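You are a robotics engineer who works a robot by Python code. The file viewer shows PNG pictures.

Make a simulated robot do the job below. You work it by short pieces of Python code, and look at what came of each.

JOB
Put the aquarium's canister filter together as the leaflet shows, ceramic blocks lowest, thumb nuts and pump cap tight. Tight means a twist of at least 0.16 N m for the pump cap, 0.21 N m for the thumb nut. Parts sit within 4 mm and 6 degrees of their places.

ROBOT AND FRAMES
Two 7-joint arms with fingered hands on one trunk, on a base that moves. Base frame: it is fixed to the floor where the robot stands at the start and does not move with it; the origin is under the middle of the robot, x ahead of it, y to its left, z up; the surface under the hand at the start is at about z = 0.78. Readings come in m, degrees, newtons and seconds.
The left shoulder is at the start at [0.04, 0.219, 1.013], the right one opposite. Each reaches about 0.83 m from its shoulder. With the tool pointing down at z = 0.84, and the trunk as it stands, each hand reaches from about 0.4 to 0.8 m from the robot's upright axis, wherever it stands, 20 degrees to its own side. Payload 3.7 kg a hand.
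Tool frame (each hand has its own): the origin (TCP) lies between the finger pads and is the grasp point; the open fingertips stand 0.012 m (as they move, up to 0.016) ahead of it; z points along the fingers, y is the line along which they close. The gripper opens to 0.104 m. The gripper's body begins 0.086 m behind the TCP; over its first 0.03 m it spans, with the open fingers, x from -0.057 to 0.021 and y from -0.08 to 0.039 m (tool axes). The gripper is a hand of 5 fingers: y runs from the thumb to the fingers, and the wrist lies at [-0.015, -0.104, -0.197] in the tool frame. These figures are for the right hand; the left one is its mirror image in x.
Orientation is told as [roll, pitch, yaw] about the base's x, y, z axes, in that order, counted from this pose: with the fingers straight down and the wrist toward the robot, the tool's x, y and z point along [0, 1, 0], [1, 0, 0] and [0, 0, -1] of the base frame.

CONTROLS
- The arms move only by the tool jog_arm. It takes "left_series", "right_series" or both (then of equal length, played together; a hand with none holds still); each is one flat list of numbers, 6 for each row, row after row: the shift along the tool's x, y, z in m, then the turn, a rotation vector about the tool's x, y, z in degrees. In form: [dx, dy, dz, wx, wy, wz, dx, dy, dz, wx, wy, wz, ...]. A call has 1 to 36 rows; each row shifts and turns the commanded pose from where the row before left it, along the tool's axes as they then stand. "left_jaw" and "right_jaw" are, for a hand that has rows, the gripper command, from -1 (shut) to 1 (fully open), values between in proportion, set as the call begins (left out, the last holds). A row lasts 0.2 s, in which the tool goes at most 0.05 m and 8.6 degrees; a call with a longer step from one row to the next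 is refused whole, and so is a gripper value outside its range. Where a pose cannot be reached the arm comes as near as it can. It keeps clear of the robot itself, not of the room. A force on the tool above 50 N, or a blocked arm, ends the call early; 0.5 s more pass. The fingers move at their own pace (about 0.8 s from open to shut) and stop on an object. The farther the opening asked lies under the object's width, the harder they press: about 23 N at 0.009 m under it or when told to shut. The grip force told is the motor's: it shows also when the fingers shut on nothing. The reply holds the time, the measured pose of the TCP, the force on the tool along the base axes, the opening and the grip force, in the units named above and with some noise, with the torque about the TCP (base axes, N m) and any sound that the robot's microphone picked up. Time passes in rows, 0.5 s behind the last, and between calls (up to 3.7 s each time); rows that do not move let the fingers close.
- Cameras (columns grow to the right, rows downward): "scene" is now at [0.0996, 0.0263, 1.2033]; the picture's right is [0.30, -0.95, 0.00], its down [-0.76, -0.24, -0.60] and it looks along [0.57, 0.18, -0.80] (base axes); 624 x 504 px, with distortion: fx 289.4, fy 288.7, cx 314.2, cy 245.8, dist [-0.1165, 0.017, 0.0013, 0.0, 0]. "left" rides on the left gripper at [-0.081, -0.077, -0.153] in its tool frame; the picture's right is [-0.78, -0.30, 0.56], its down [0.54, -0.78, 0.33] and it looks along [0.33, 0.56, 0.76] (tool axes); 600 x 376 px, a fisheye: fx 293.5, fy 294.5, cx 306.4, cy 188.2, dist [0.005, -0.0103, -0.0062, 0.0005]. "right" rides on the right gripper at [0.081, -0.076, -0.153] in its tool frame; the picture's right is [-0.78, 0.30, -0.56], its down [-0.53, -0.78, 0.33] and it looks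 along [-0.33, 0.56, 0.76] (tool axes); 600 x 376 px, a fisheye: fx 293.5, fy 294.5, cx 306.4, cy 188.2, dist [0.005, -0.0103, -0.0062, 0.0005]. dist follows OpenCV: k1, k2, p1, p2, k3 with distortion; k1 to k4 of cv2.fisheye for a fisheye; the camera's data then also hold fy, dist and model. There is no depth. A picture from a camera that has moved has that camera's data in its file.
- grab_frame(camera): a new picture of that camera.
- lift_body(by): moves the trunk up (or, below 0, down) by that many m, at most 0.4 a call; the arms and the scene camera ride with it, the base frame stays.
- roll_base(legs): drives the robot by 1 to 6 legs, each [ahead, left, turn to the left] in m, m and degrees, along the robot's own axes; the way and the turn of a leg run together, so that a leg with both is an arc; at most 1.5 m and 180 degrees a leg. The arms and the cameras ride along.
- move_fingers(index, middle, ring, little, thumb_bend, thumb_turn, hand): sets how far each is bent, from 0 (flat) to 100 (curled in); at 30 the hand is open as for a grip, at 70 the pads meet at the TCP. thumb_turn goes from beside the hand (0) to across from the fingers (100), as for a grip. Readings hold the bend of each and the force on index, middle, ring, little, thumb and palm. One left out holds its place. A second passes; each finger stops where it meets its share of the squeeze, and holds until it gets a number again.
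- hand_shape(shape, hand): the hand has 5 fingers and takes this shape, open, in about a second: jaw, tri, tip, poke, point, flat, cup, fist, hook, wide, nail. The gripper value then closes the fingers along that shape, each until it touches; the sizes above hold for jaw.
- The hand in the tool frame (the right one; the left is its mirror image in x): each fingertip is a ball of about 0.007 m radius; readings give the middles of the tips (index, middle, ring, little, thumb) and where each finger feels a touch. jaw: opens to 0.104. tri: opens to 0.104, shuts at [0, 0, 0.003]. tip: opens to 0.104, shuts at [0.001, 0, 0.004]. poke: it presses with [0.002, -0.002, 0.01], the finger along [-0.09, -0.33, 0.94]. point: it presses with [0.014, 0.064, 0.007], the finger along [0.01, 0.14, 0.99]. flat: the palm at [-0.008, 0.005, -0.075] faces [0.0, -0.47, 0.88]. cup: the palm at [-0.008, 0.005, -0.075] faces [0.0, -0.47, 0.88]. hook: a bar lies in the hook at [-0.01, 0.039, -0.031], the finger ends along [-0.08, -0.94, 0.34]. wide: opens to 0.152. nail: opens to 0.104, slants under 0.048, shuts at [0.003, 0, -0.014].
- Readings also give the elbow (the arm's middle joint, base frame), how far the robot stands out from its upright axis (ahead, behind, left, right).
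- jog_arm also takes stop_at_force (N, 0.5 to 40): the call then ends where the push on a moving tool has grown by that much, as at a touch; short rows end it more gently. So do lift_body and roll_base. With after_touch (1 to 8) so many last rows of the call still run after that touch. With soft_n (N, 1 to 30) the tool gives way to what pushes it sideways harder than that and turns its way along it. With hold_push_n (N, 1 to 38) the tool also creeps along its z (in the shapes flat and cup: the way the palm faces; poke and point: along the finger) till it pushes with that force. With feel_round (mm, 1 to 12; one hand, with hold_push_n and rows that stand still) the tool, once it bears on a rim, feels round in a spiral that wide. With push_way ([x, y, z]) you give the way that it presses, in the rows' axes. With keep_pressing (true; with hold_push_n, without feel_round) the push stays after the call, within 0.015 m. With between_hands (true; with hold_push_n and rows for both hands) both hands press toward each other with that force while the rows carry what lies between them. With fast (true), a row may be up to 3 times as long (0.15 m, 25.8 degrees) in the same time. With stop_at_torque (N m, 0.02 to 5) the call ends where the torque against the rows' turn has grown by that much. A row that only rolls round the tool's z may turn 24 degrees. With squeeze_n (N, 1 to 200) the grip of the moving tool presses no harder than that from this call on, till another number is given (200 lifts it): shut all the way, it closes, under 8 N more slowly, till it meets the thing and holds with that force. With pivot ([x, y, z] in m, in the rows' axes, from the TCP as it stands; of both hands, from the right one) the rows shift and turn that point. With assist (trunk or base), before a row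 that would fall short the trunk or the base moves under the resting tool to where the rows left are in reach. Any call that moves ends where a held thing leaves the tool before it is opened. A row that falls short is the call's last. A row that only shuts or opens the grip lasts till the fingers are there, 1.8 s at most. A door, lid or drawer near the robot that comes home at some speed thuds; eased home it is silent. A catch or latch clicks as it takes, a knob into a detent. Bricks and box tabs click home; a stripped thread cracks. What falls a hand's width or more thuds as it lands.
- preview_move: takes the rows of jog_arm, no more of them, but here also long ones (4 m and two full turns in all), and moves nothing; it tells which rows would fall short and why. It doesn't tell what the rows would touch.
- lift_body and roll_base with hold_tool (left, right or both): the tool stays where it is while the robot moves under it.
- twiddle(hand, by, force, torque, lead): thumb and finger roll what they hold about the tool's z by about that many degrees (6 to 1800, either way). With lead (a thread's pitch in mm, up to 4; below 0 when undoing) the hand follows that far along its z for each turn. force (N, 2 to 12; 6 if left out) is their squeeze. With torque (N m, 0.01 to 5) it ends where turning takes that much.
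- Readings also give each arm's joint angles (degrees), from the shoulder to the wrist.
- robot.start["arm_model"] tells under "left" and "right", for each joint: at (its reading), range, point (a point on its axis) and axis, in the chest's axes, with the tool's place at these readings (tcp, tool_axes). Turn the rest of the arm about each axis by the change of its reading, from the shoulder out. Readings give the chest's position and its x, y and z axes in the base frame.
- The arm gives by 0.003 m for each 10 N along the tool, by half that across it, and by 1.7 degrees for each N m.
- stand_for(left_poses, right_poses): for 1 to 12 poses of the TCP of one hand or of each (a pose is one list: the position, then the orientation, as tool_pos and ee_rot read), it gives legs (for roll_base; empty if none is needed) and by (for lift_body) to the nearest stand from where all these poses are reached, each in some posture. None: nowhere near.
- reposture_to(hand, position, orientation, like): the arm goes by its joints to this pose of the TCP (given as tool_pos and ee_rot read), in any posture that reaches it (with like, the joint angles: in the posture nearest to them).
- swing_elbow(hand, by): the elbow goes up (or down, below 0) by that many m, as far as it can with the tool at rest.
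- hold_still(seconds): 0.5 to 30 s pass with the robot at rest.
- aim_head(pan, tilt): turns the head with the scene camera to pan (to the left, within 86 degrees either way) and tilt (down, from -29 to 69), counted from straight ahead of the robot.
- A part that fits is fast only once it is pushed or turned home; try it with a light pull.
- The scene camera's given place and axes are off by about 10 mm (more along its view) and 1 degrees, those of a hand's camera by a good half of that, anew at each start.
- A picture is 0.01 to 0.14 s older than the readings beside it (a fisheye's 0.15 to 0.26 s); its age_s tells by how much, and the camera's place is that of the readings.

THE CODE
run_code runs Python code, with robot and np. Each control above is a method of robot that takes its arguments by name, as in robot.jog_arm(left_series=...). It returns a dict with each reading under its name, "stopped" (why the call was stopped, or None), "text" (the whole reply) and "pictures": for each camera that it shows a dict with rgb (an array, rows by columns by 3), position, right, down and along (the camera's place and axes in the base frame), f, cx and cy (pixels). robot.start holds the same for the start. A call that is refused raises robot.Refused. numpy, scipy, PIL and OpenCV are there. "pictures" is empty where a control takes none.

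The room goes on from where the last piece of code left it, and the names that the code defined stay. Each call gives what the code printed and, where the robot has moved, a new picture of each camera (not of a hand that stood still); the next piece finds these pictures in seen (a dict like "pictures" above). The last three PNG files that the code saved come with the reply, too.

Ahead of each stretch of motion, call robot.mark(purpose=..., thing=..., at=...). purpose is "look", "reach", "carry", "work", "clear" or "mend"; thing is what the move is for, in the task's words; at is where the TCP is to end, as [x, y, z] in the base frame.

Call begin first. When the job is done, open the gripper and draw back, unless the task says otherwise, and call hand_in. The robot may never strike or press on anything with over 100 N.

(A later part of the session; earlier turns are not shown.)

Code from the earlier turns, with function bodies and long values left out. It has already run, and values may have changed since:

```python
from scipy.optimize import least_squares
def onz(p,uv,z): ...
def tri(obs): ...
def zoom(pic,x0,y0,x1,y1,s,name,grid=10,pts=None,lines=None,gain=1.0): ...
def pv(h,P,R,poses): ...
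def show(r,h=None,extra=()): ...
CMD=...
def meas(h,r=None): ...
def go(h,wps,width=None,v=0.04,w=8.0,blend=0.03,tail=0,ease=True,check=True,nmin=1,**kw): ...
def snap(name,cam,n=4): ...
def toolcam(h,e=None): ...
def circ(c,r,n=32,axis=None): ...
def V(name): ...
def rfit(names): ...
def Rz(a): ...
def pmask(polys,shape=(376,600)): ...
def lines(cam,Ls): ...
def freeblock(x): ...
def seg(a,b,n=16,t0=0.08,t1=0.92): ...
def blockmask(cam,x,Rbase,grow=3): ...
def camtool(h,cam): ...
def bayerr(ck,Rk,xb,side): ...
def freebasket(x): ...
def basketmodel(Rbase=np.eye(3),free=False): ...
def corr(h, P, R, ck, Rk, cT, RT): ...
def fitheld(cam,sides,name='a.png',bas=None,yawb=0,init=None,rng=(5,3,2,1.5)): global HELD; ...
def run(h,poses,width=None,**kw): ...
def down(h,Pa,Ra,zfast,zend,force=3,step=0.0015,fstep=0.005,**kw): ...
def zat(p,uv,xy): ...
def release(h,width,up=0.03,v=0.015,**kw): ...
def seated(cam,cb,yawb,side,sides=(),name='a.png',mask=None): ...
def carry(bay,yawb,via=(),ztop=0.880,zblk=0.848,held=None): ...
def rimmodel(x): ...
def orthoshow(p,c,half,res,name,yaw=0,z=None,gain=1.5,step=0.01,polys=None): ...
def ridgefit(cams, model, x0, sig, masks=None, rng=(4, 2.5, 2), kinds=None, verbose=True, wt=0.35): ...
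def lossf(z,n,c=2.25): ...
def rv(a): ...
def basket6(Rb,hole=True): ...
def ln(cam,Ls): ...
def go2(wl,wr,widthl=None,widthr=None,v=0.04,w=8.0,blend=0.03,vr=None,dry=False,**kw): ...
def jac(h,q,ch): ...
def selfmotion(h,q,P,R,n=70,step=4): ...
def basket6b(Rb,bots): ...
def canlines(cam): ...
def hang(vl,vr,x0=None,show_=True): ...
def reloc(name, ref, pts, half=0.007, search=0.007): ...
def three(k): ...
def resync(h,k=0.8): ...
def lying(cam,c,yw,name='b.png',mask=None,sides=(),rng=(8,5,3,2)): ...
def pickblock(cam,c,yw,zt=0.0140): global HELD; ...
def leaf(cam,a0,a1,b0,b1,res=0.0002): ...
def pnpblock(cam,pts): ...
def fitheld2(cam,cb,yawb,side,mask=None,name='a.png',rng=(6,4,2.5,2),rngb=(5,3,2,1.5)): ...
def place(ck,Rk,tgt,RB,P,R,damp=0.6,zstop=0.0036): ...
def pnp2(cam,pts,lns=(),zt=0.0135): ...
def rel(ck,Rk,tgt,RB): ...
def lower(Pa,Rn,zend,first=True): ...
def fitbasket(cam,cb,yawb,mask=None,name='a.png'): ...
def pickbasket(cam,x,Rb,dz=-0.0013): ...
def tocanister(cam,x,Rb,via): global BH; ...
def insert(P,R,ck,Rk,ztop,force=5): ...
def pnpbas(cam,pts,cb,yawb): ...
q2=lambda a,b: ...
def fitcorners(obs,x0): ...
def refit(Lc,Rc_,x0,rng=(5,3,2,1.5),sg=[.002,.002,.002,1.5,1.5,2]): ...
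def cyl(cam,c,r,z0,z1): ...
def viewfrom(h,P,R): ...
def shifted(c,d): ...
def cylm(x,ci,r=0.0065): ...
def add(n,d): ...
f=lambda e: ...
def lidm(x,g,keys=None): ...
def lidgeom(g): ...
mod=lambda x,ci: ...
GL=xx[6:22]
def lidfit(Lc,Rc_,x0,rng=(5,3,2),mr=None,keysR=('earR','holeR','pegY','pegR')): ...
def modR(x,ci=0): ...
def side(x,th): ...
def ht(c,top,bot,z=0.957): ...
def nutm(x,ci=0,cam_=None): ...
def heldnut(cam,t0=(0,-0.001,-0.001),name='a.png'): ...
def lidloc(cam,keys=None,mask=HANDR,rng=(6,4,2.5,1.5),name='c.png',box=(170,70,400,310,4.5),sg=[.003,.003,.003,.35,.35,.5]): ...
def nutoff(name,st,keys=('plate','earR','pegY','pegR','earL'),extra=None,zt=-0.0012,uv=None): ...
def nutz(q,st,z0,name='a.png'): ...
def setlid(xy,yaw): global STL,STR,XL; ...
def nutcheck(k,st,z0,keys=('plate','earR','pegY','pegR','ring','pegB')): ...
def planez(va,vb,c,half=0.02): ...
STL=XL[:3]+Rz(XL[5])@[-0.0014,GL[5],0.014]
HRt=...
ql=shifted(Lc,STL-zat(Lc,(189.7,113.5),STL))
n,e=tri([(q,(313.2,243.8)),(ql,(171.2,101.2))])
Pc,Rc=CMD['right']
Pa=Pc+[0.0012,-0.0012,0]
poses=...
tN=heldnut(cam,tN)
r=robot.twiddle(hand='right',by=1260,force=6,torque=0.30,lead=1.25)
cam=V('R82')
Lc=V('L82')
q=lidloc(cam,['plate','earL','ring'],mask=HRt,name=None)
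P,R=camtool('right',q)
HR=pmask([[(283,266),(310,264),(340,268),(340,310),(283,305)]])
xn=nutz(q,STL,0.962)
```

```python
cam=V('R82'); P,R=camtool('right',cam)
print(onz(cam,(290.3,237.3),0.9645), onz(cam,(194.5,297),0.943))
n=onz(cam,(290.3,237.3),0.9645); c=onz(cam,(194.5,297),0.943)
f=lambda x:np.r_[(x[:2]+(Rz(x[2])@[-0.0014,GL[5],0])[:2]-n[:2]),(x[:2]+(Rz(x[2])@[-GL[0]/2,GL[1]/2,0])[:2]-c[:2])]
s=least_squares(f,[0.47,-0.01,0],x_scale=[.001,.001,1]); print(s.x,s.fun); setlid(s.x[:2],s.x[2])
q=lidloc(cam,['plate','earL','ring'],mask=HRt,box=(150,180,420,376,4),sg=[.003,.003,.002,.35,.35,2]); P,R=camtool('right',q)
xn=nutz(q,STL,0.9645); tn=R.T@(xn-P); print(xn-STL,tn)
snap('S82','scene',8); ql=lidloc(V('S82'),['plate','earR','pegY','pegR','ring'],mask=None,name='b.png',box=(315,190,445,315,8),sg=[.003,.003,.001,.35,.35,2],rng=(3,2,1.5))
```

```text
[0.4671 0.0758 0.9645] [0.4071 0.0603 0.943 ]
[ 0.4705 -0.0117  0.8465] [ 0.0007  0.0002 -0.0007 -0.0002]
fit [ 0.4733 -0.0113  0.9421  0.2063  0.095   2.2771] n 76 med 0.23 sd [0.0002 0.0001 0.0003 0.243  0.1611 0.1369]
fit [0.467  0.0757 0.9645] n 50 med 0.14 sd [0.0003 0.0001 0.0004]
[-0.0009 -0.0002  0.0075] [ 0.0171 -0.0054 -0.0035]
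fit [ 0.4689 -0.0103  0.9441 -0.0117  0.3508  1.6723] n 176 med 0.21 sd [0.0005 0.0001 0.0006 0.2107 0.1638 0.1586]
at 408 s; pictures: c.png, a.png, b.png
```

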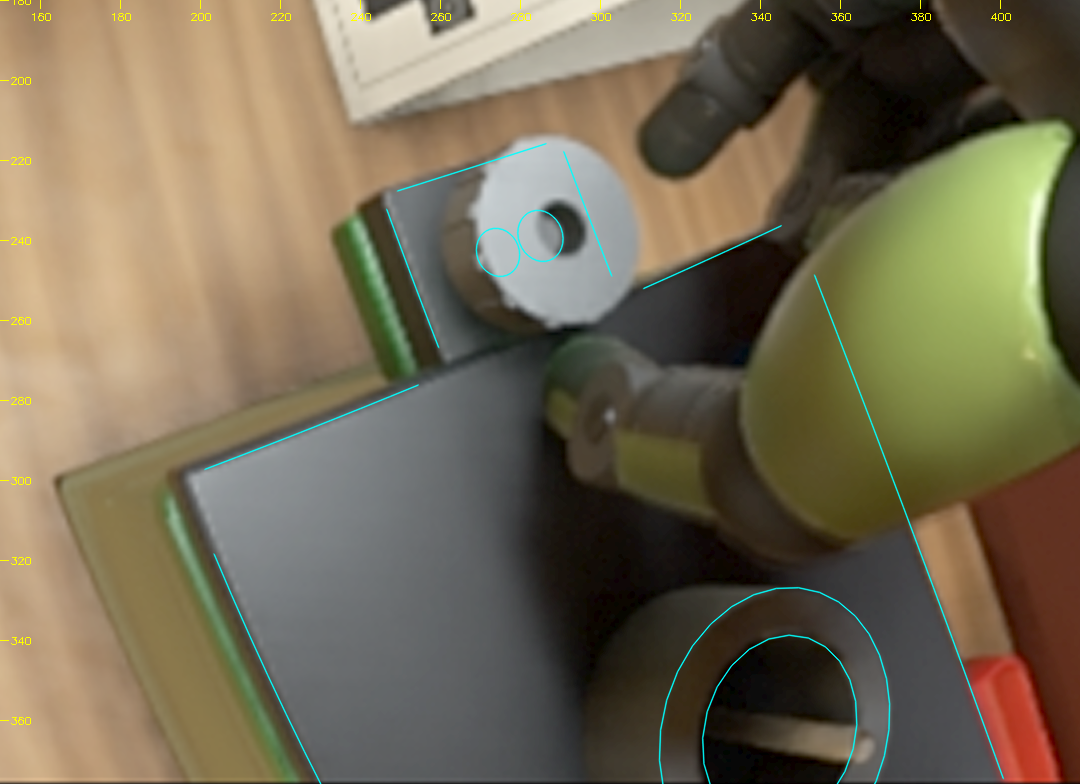

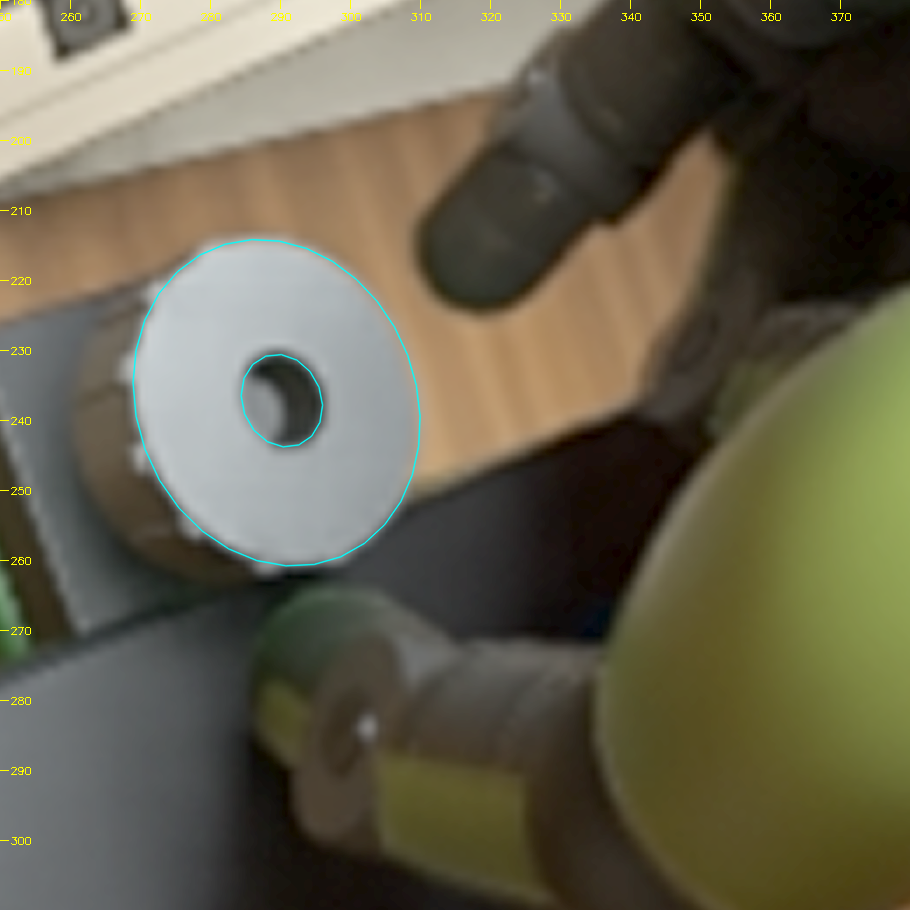

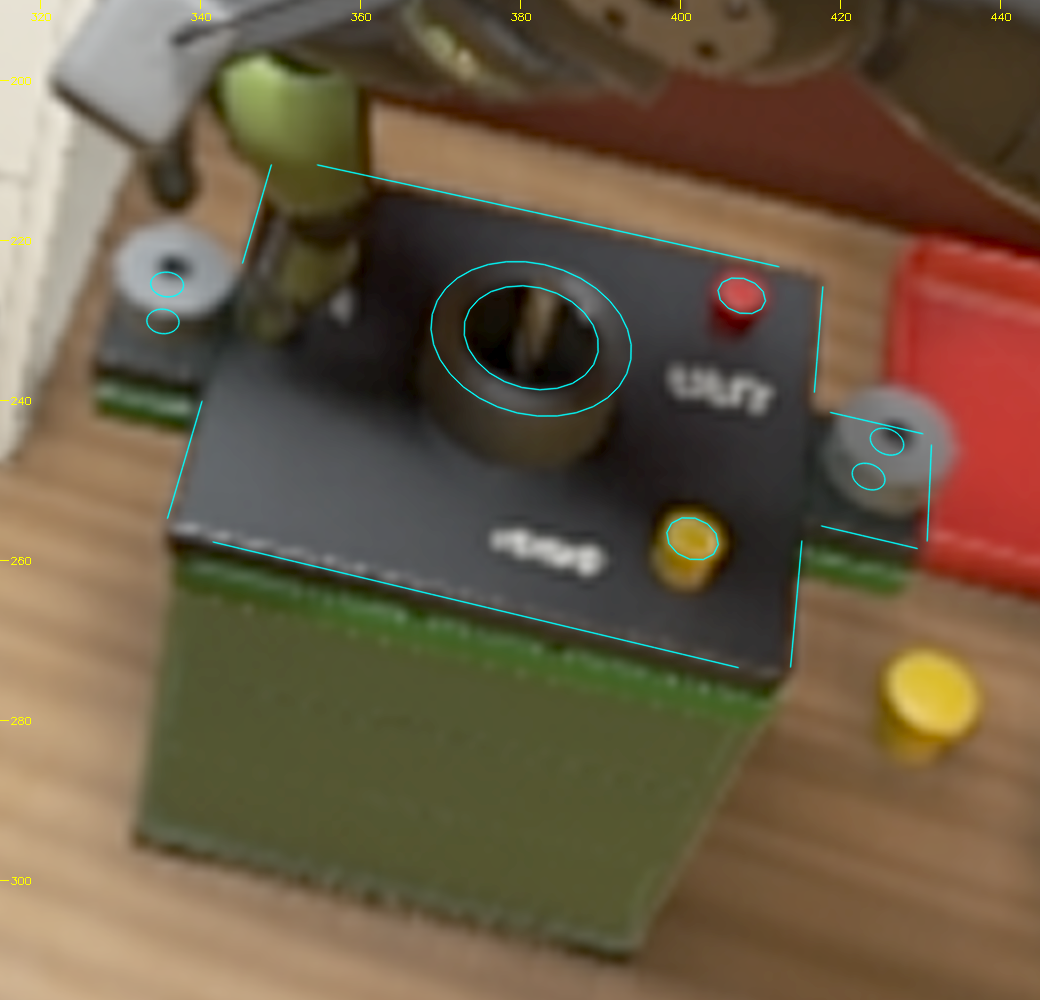

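```python
setlid([0.4712,-0.0110],2.1)
CMD['right']=meas('right'); Pc,Rc=CMD['right']; Nw=Pc+Rc@tn; print(Nw)
RT=Rz(5-45.4)@Rc; wps=[]
for s_ in(0.33,0.66,1.0):
    Rs=Rz((5-45.4)*s_)@Rc; ts=tn+(np.array([0.0003,-0.0008,-0.0012])-tn)*min(1,s_*1.3); ts[1]=-0.0008+(tn[1]+0.0008)*max(0,1-2.5*s_); wps.append((Nw-Rs@ts,Rs))
print(pv('right',Pc,Rc,wps+[(wps[-1][0],Rz(-25)@RT)]))
robot.mark(purpose='mend',thing='thumb nut',at=[float(v) for v in wps[-1][0]])
r=go('right',wps,width=0.04,v=0.005,w=6,blend=0.002,tail=2)
def nutcheckL(k,z0):
    snap('R%s'%k,'right',6); cam=V('R%s'%k); P,R=camtool('right',cam)
    x=ridgefit(cam,lambda x,ci:[(circ(x[:3],0.0141,32),0),(circ(x[:3],0.004,16),0)],np.r_[P+R@[0,-0.001,-0.001]],[.003,.003,.002],HR,rng=(6,4,2,1.5),verbose=False)
    q=lidloc(cam,['plate','earL','ring','pegB'],mask=HRt,box=(150,150,450,376,3.5),sg=[.003,.003,.002,.35,.35,1]); Pq,Rq=camtool('right',q); xn=nutz(q,STL,z0)
    print('in tool',R.T@(x-P),Rq.T@(xn-Pq),'nut top-stud',((xn-STL)*1000).round(1)); return R.T@(x-P)
tn=nutcheckL(83,0.9645)
```

```text
[0.4678 0.0759 0.9636]
every row is in reach
t=409.8 | stopped=None | tool_pos=[0.4663, 0.0754, 0.9619] | ee_rot=[0.0, -0.1, 4.9] | force=[-0.2, 0.4, -0.5] | wrist_torque=[-0.04, -0.01, 0.03] | gripper_width=0.0399 | grasp_force=0.0 | finger forces=[0.0, 0.0, 0.0, 0.0, 0.0, 0.0] | joint angles=[74.5, 7.0, -79.9, 100.6, 38.7, -96.1, 80.5] | elbow=[0.3467, -0.238, 1.1092]
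   NEW {'left_mean force': [-0.13, -0.04, -0.15], 'right_mean force': [0.04, -0.16, -0.35], "right joints allow a turn about the tool's z of": [100.0, -170.0]}
   meas-cmd mm [-2.3 -0.3 -0.5] deg [-0.11  0.09 -0.1 ] rows 11
fit [ 0.4708 -0.0091  0.9441  0.3489  0.4083  1.9686] n 54 med 0.35 sd [0.0003 0.0003 0.0004 0.1982 0.3112 0.1595]
fit [0.466  0.0761 0.9639] n 46 med 0.12 sd [0.0002 0.0002 0.0004]
in tool [-0.0001 -0.0006 -0.0031] [ 0.0002 -0.0008 -0.0036] nut top-stud [-0.6 -0.5  6.9]
at 410 s; pictures: scene, right, c.png, a.png
```

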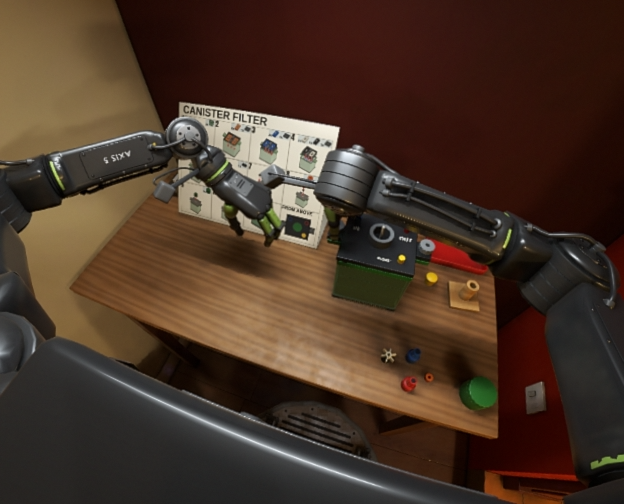

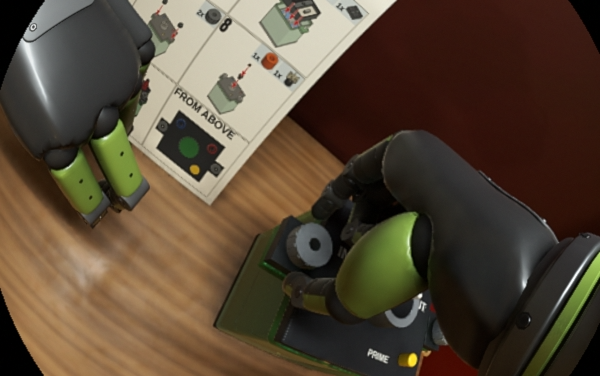

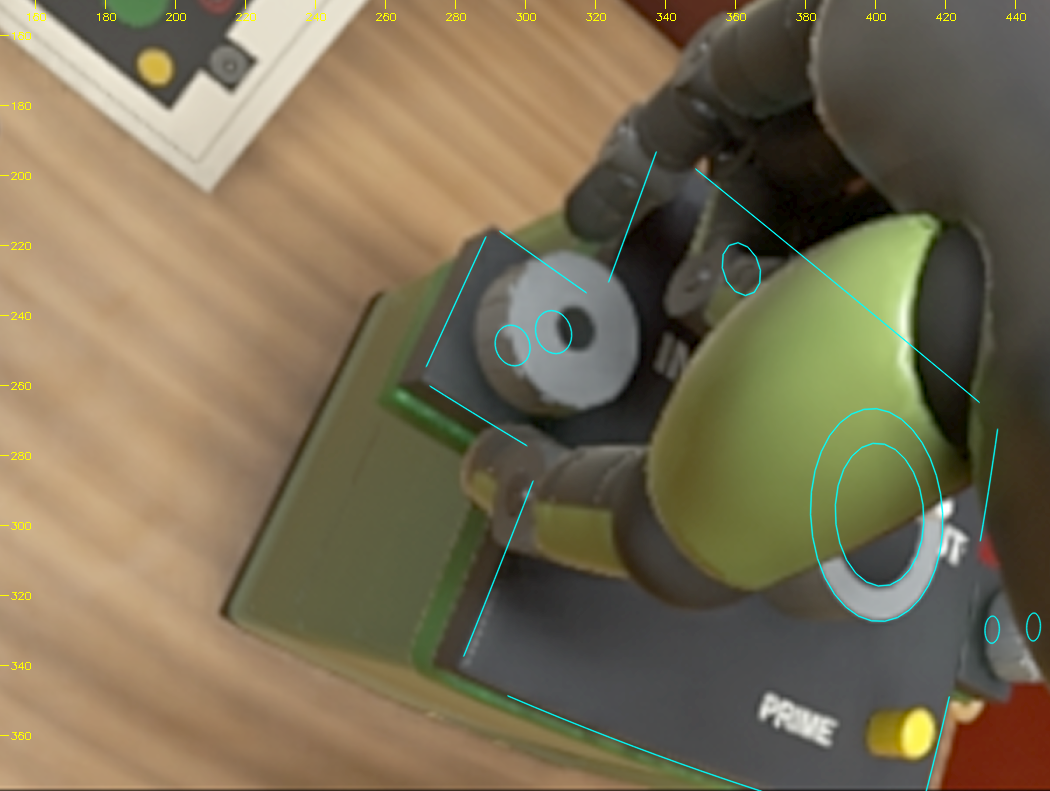

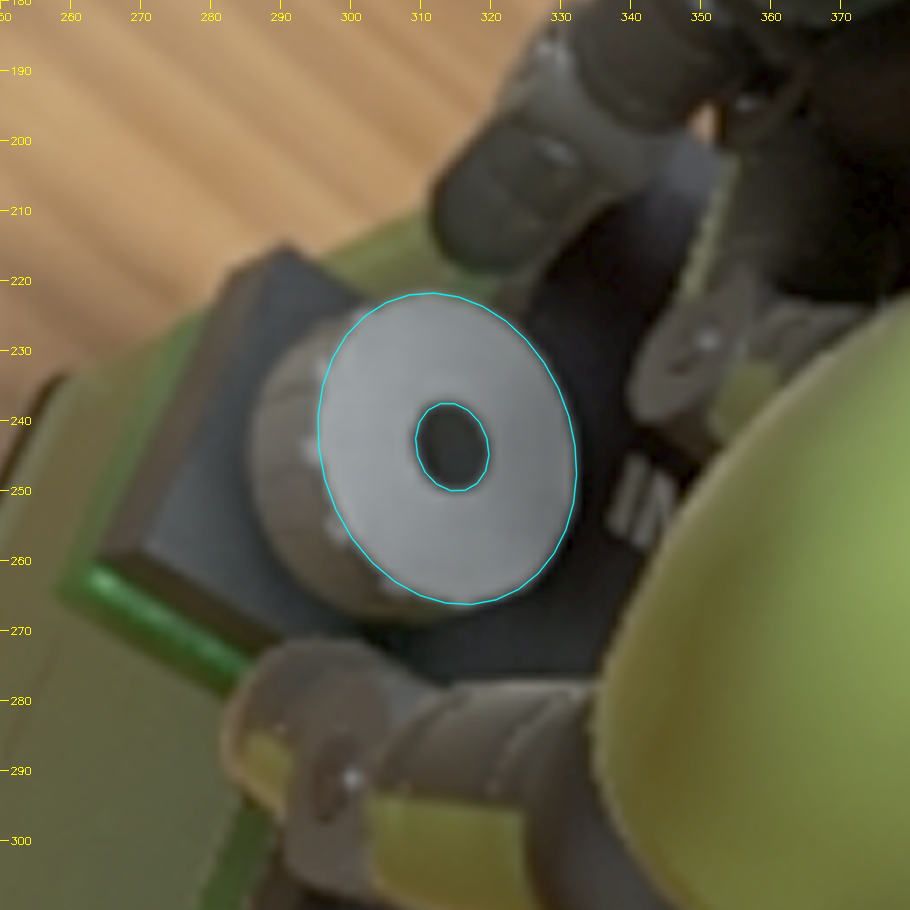

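```python
robot.mark(purpose='work',thing='thumb nut',at=[0.467,0.076,0.959])
r=robot.twiddle(hand='right',by=290,force=5,torque=0.12,lead=1.25); show(r,'right')
tn=nutcheckL(84,0.963)
```

```text
t=429.4 | stopped=None | tool_pos=[0.4667, 0.0755, 0.9614] | ee_rot=[0.0, -0.1, 4.9] | force=[-0.4, 0.2, 0.2] | wrist_torque=[-0.01, 0.02, -0.01] | gripper_width=0.0288 | grasp_force=0.0 | finger forces=[0.0, 0.0, 0.1, 0.0, 0.1, 0.0] | joint angles=[74.4, 7.0, -79.9, 100.5, 38.7, -95.9, 80.4] | elbow=[0.3467, -0.238, 1.1092]
   NEW {'left_mean force': [-0.01, 0.1, -0.17], 'right_mean force': [-0.74, 0.23, 0.0], 'fingers rolled': 290.0, 'strokes': 8}
fit [ 0.4706 -0.0102  0.9444  0.4976  0.5885  1.9626] n 53 med 0.39 sd [0.0002 0.0003 0.0004 0.1881 0.3093 0.1872]
fit [0.4662 0.0761 0.9625] n 45 med 0.13 sd [0.0002 0.0002 0.0004]
in tool [-0.0003 -0.0009 -0.0022] [ 0.0002 -0.0014 -0.0032] nut top-stud [-0.4 -0.5  5.5]
at 430 s; pictures: scene, right, c.png, a.png
```

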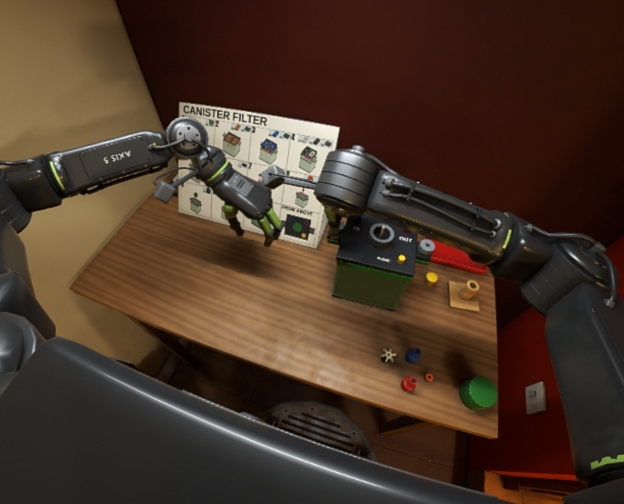

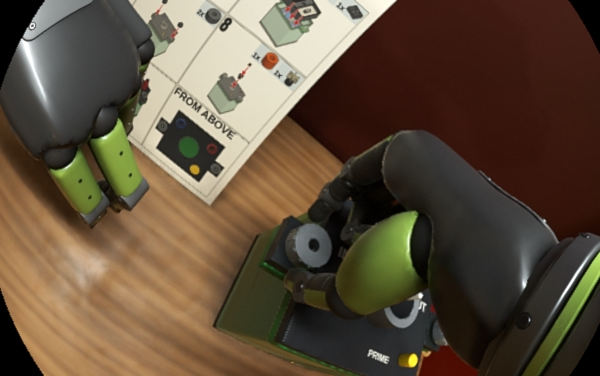

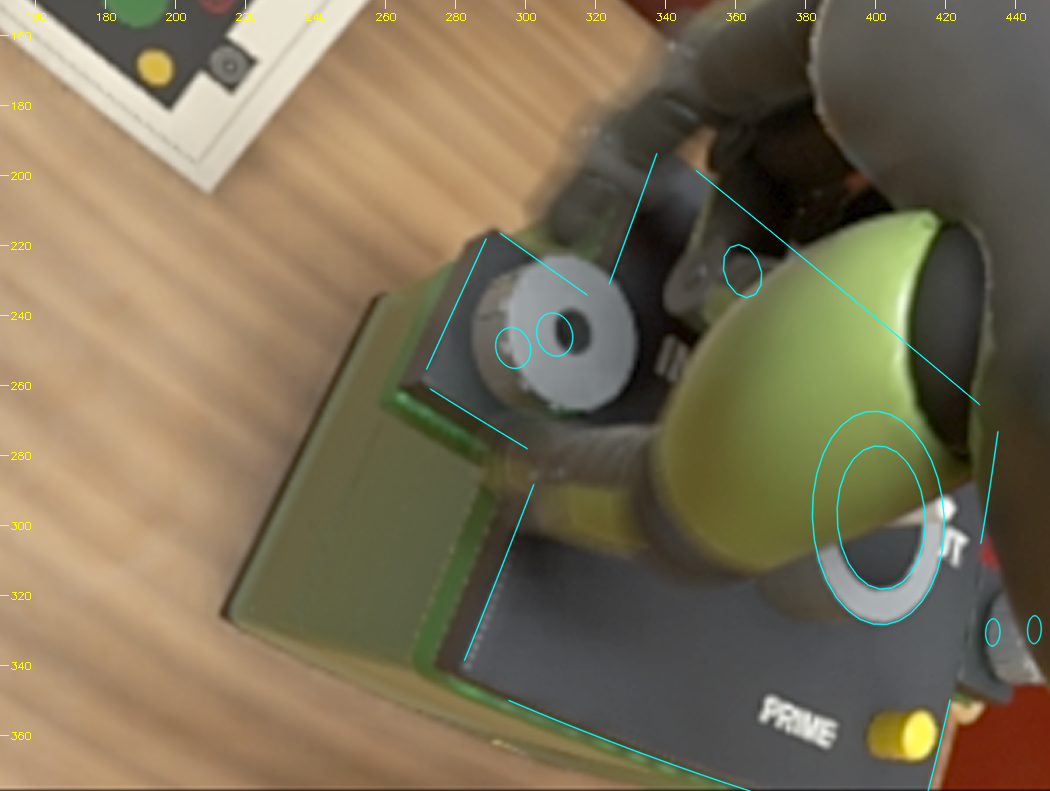

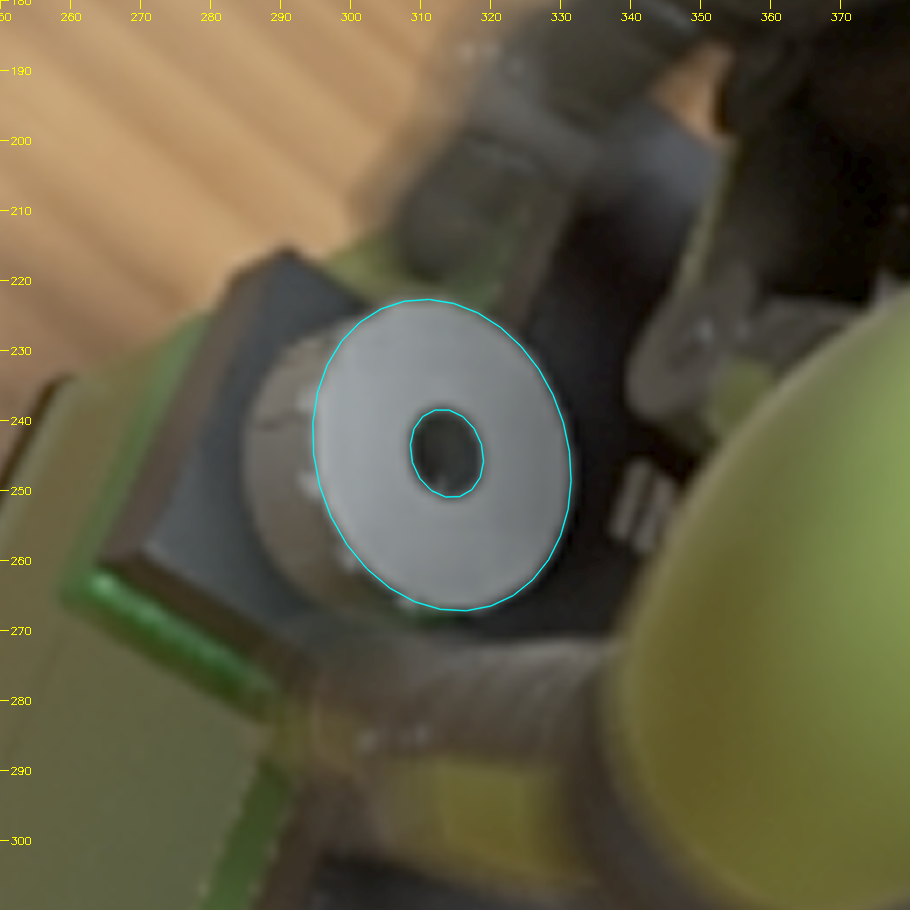

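```python
r=robot.twiddle(hand='right',by=430,force=5,torque=0.12,lead=1.25); show(r,'right')
tn=nutcheckL(85,0.962)
```

```text
t=458.8 | stopped=the twist at the wrist rose to the torque asked for | tool_pos=[0.4669, 0.0761, 0.9597] | ee_rot=[0.0, -0.2, 5.4] | force=[0.0, 0.0, -0.2] | wrist_torque=[0.01, -0.02, -0.05] | gripper_width=0.0437 | grasp_force=0.1 | finger forces=[0.0, 0.0, 0.0, 0.1, 0.1, 0.1] | joint angles=[73.7, 7.1, -79.3, 100.9, 38.0, -96.1, 79.7] | elbow=[0.3465, -0.2385, 1.108]
   NEW {'fingers rolled': 295.0, 'strokes': 8}
fit [ 0.4703 -0.0092  0.9435 -0.004   0.075   2.0158] n 53 med 0.29 sd [0.0002 0.0003 0.0003 0.1689 0.2884 0.1431]
fit [0.4663 0.0767 0.9617] n 46 med 0.11 sd [0.0002 0.0002 0.0004]
in tool [ 0.0019 -0.0008 -0.002 ] [ 0.0017 -0.0006 -0.0017] nut top-stud [-0.3  0.1  4.7]
at 459 s; pictures: scene, right, c.png, a.png
```

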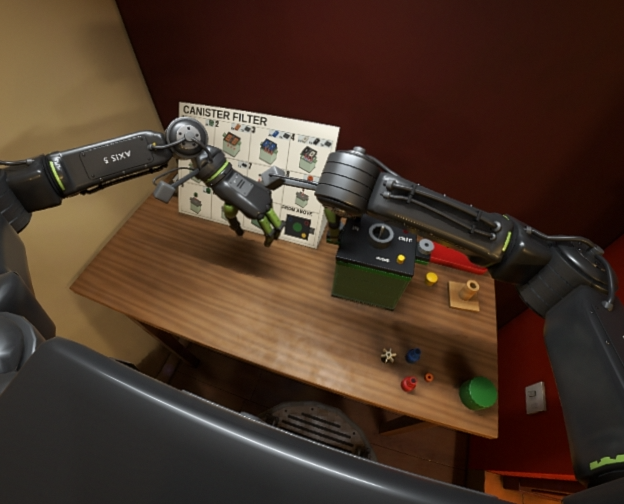

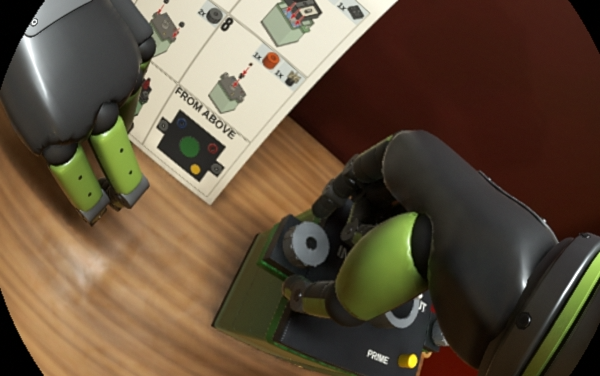

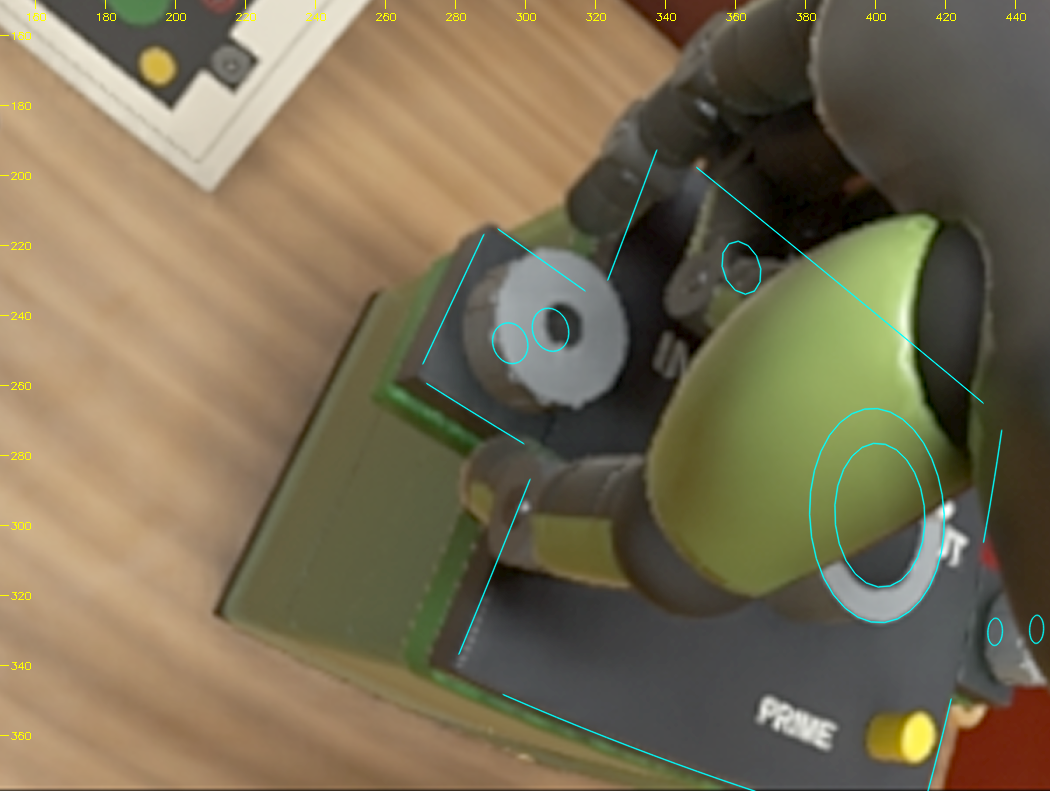

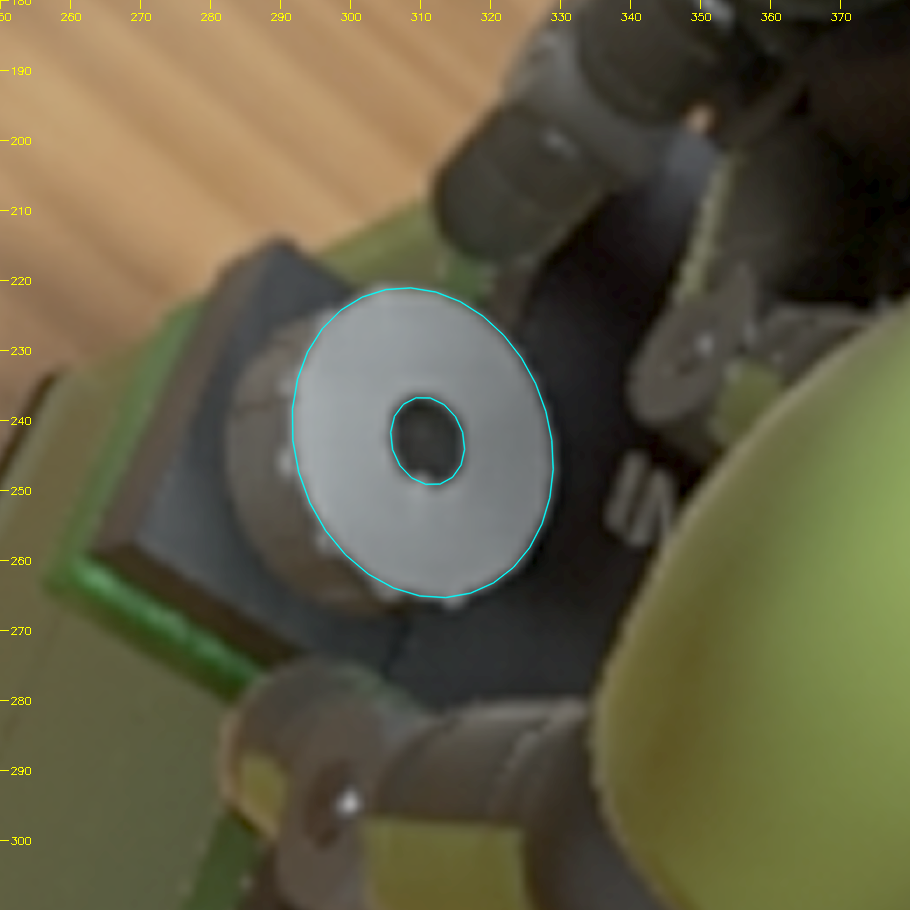

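```python
r=robot.jog_arm(right_series=[0.0013,0,0,0,0,0])
r=robot.twiddle(hand='right',by=60,force=12,torque=0.30,lead=1.25); show(r,'right'); print([l for l in r['text'].split('\n') if not l.startswith(('left','right_'))])
tn=nutcheckL(86,0.9615); snap('L86','left',8); zoom(V('L86'),140,0,340,170,5.5,'b.png',10,gain=1.8)
```

```text
t=519.1 | stopped=it turns too hard, or the strokes slip, at about 0.22 N m | tool_pos=[0.4624, 0.0895, 0.9629] | ee_rot=[0.6, -1.1, 23.1] | force=[-2.6, 7.4, -1.0] | wrist_torque=[0.05, -0.01, -0.29] | gripper_width=0.0444 | grasp_force=0.0 | finger forces=[0.0, 0.0, 0.0, 0.0, 7.2, 0.1] | joint angles=[76.1, 11.3, -81.4, 102.8, 43.2, -82.0, 66.6] | elbow=[0.3477, -0.2636, 1.1206]
   NEW {'right_touch': [None, None, None, None, [0.0012, -0.0351, 0.0039]], 'fingers rolled': 45.0, 'strokes': 2}
['t: 519.1', 'trunk travel left (down, up): [-0.43, 0.041]', 'robot x, y, heading: [0.0029, -0.0012, -0.0]', 'stands out: [0.512, 0.322, 0.569, 0.313]', 'chest position: [0.0018, 0.003, 1.193]', 'chest axes: [[1.0, 0.0004, -0.0019], [-0.0005, 1.0, -0.0029], [0.0019, 0.0029, 1.0]]', 'head pan, tilt: [17.3, 53.2]', 'fingers rolled: 45.0', 'strokes: 2', 'stopped: it turns too hard, or the strokes slip, at about 0.22 N m']
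fit [ 0.4729 -0.0117  0.9401 -0.0211  0.1644  3.0325] n 34 med 0.72 sd [0.0004 0.0005 0.0006 0.2701 0.3342 0.3157]
fit [0.4669 0.0774 0.9633] n 21 med 0.45 sd [0.0004 0.0002 0.0005]
in tool [ 0.0015  0.0008 -0.0011] [-0.0152 -0.0023  0.0033] nut top-stud [0.4 0.8 6.3]
at 519 s; pictures: scene, right, c.png, a.png, b.png
```

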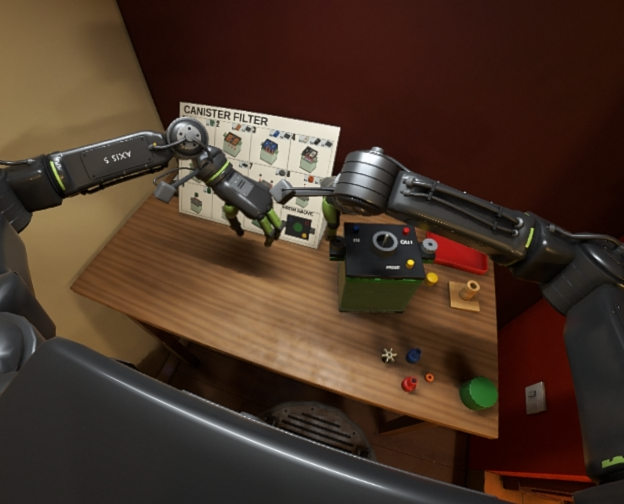

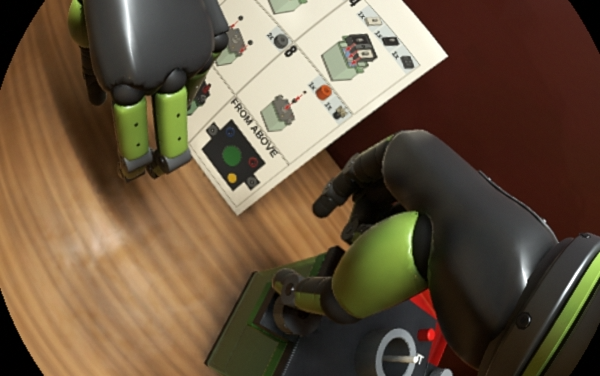

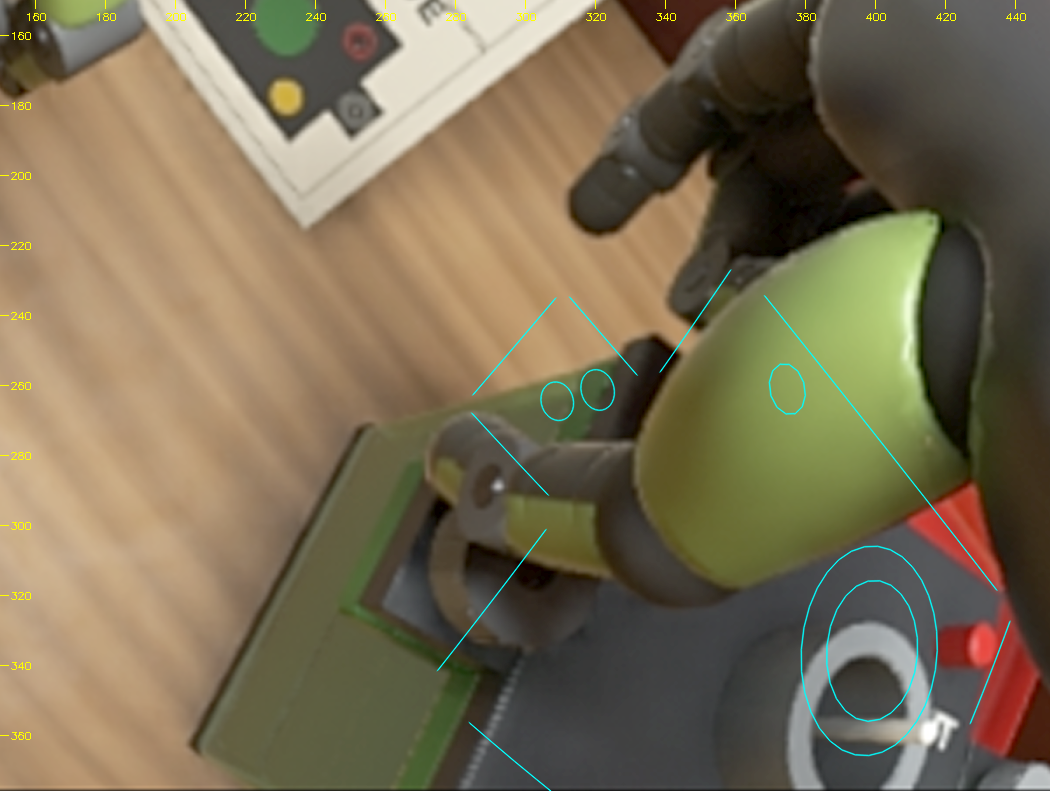

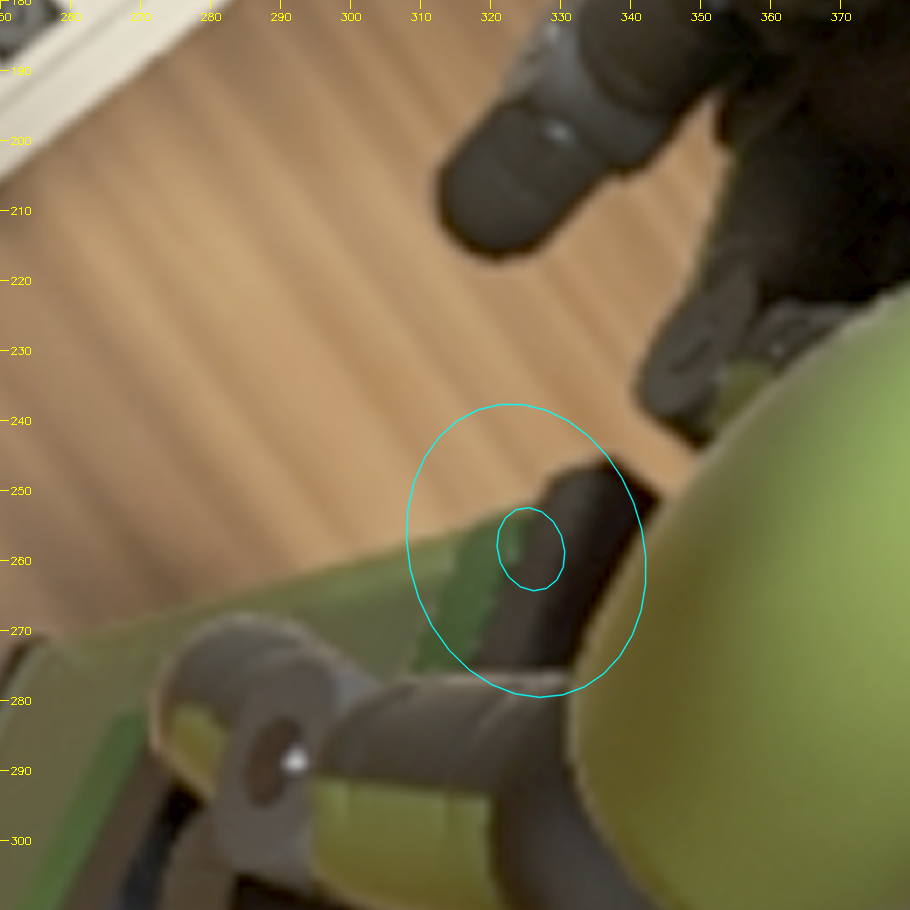

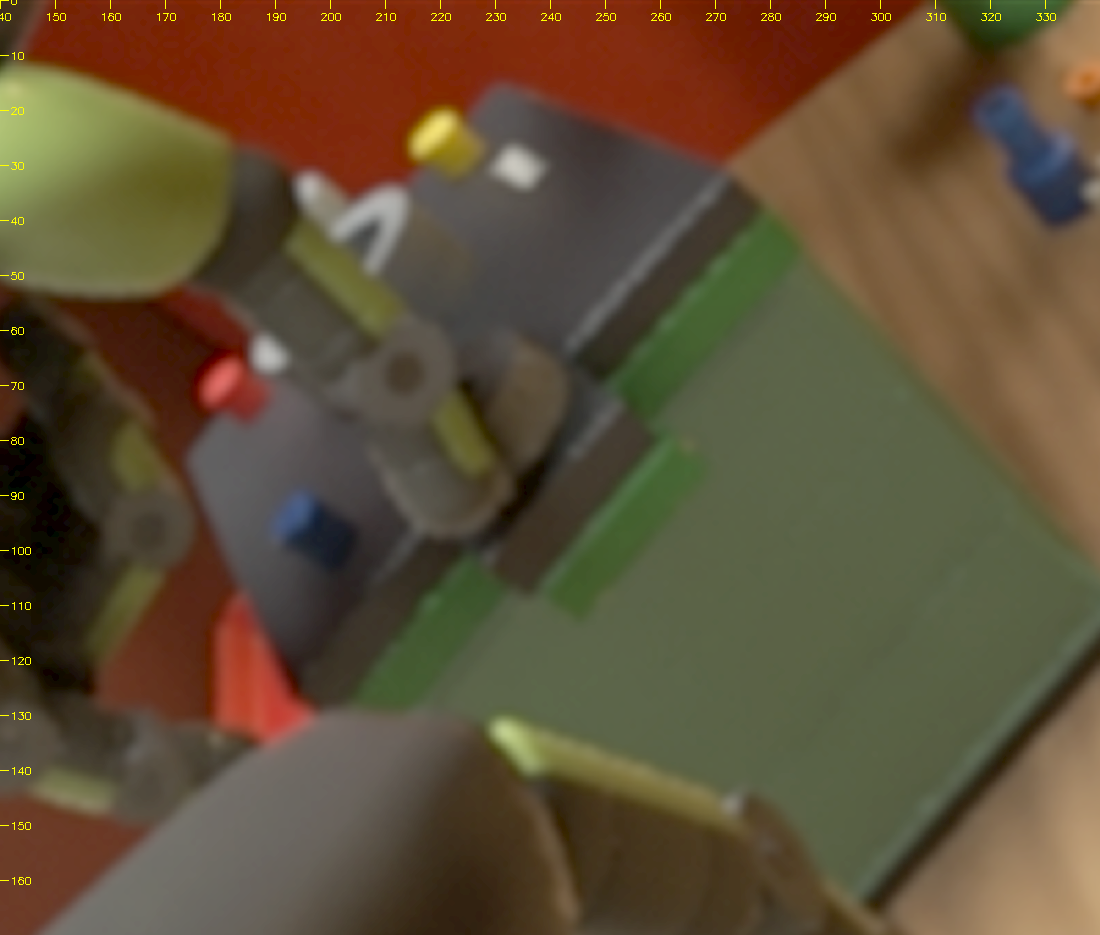

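```python
snap('S86','scene',8); S=V('S86'); zoom(S,315,200,455,325,8,'b.png',10,gain=1.6)
cam=V('R86'); print('nutL',onz(cam,(302,313.5),0.9617),'ring',onz(cam,(397.5,354),0.966),'shaft',onz(cam,(416,359),0.983),'pegR',onz(cam,(430,334),0.956))
print('scene ring',onz(S,(385.3,240.3),0.966),'pegY',onz(S,(410.3,263.3),0.956),'pegR',onz(S,(407.3,229),0.956),'nutR',onz(S,(429.5,245),0.962))
zoom(cam,190,200,470,376,4,'a.png',10,gain=1.8)
```

```text
nutL [0.4277 0.0656 0.9617] ring [ 0.4585 -0.0161  0.966 ] shaft [ 0.456  -0.0186  0.983 ] pegR [ 0.5061 -0.0533  0.956 ]
scene ring [ 0.4532 -0.0193  0.966 ] pegY [ 0.4235 -0.0725  0.956 ] pegR [ 0.5041 -0.0578  0.956 ] nutR [ 0.4724 -0.1023  0.962 ]
at 519 s; pictures: b.png, a.png
```

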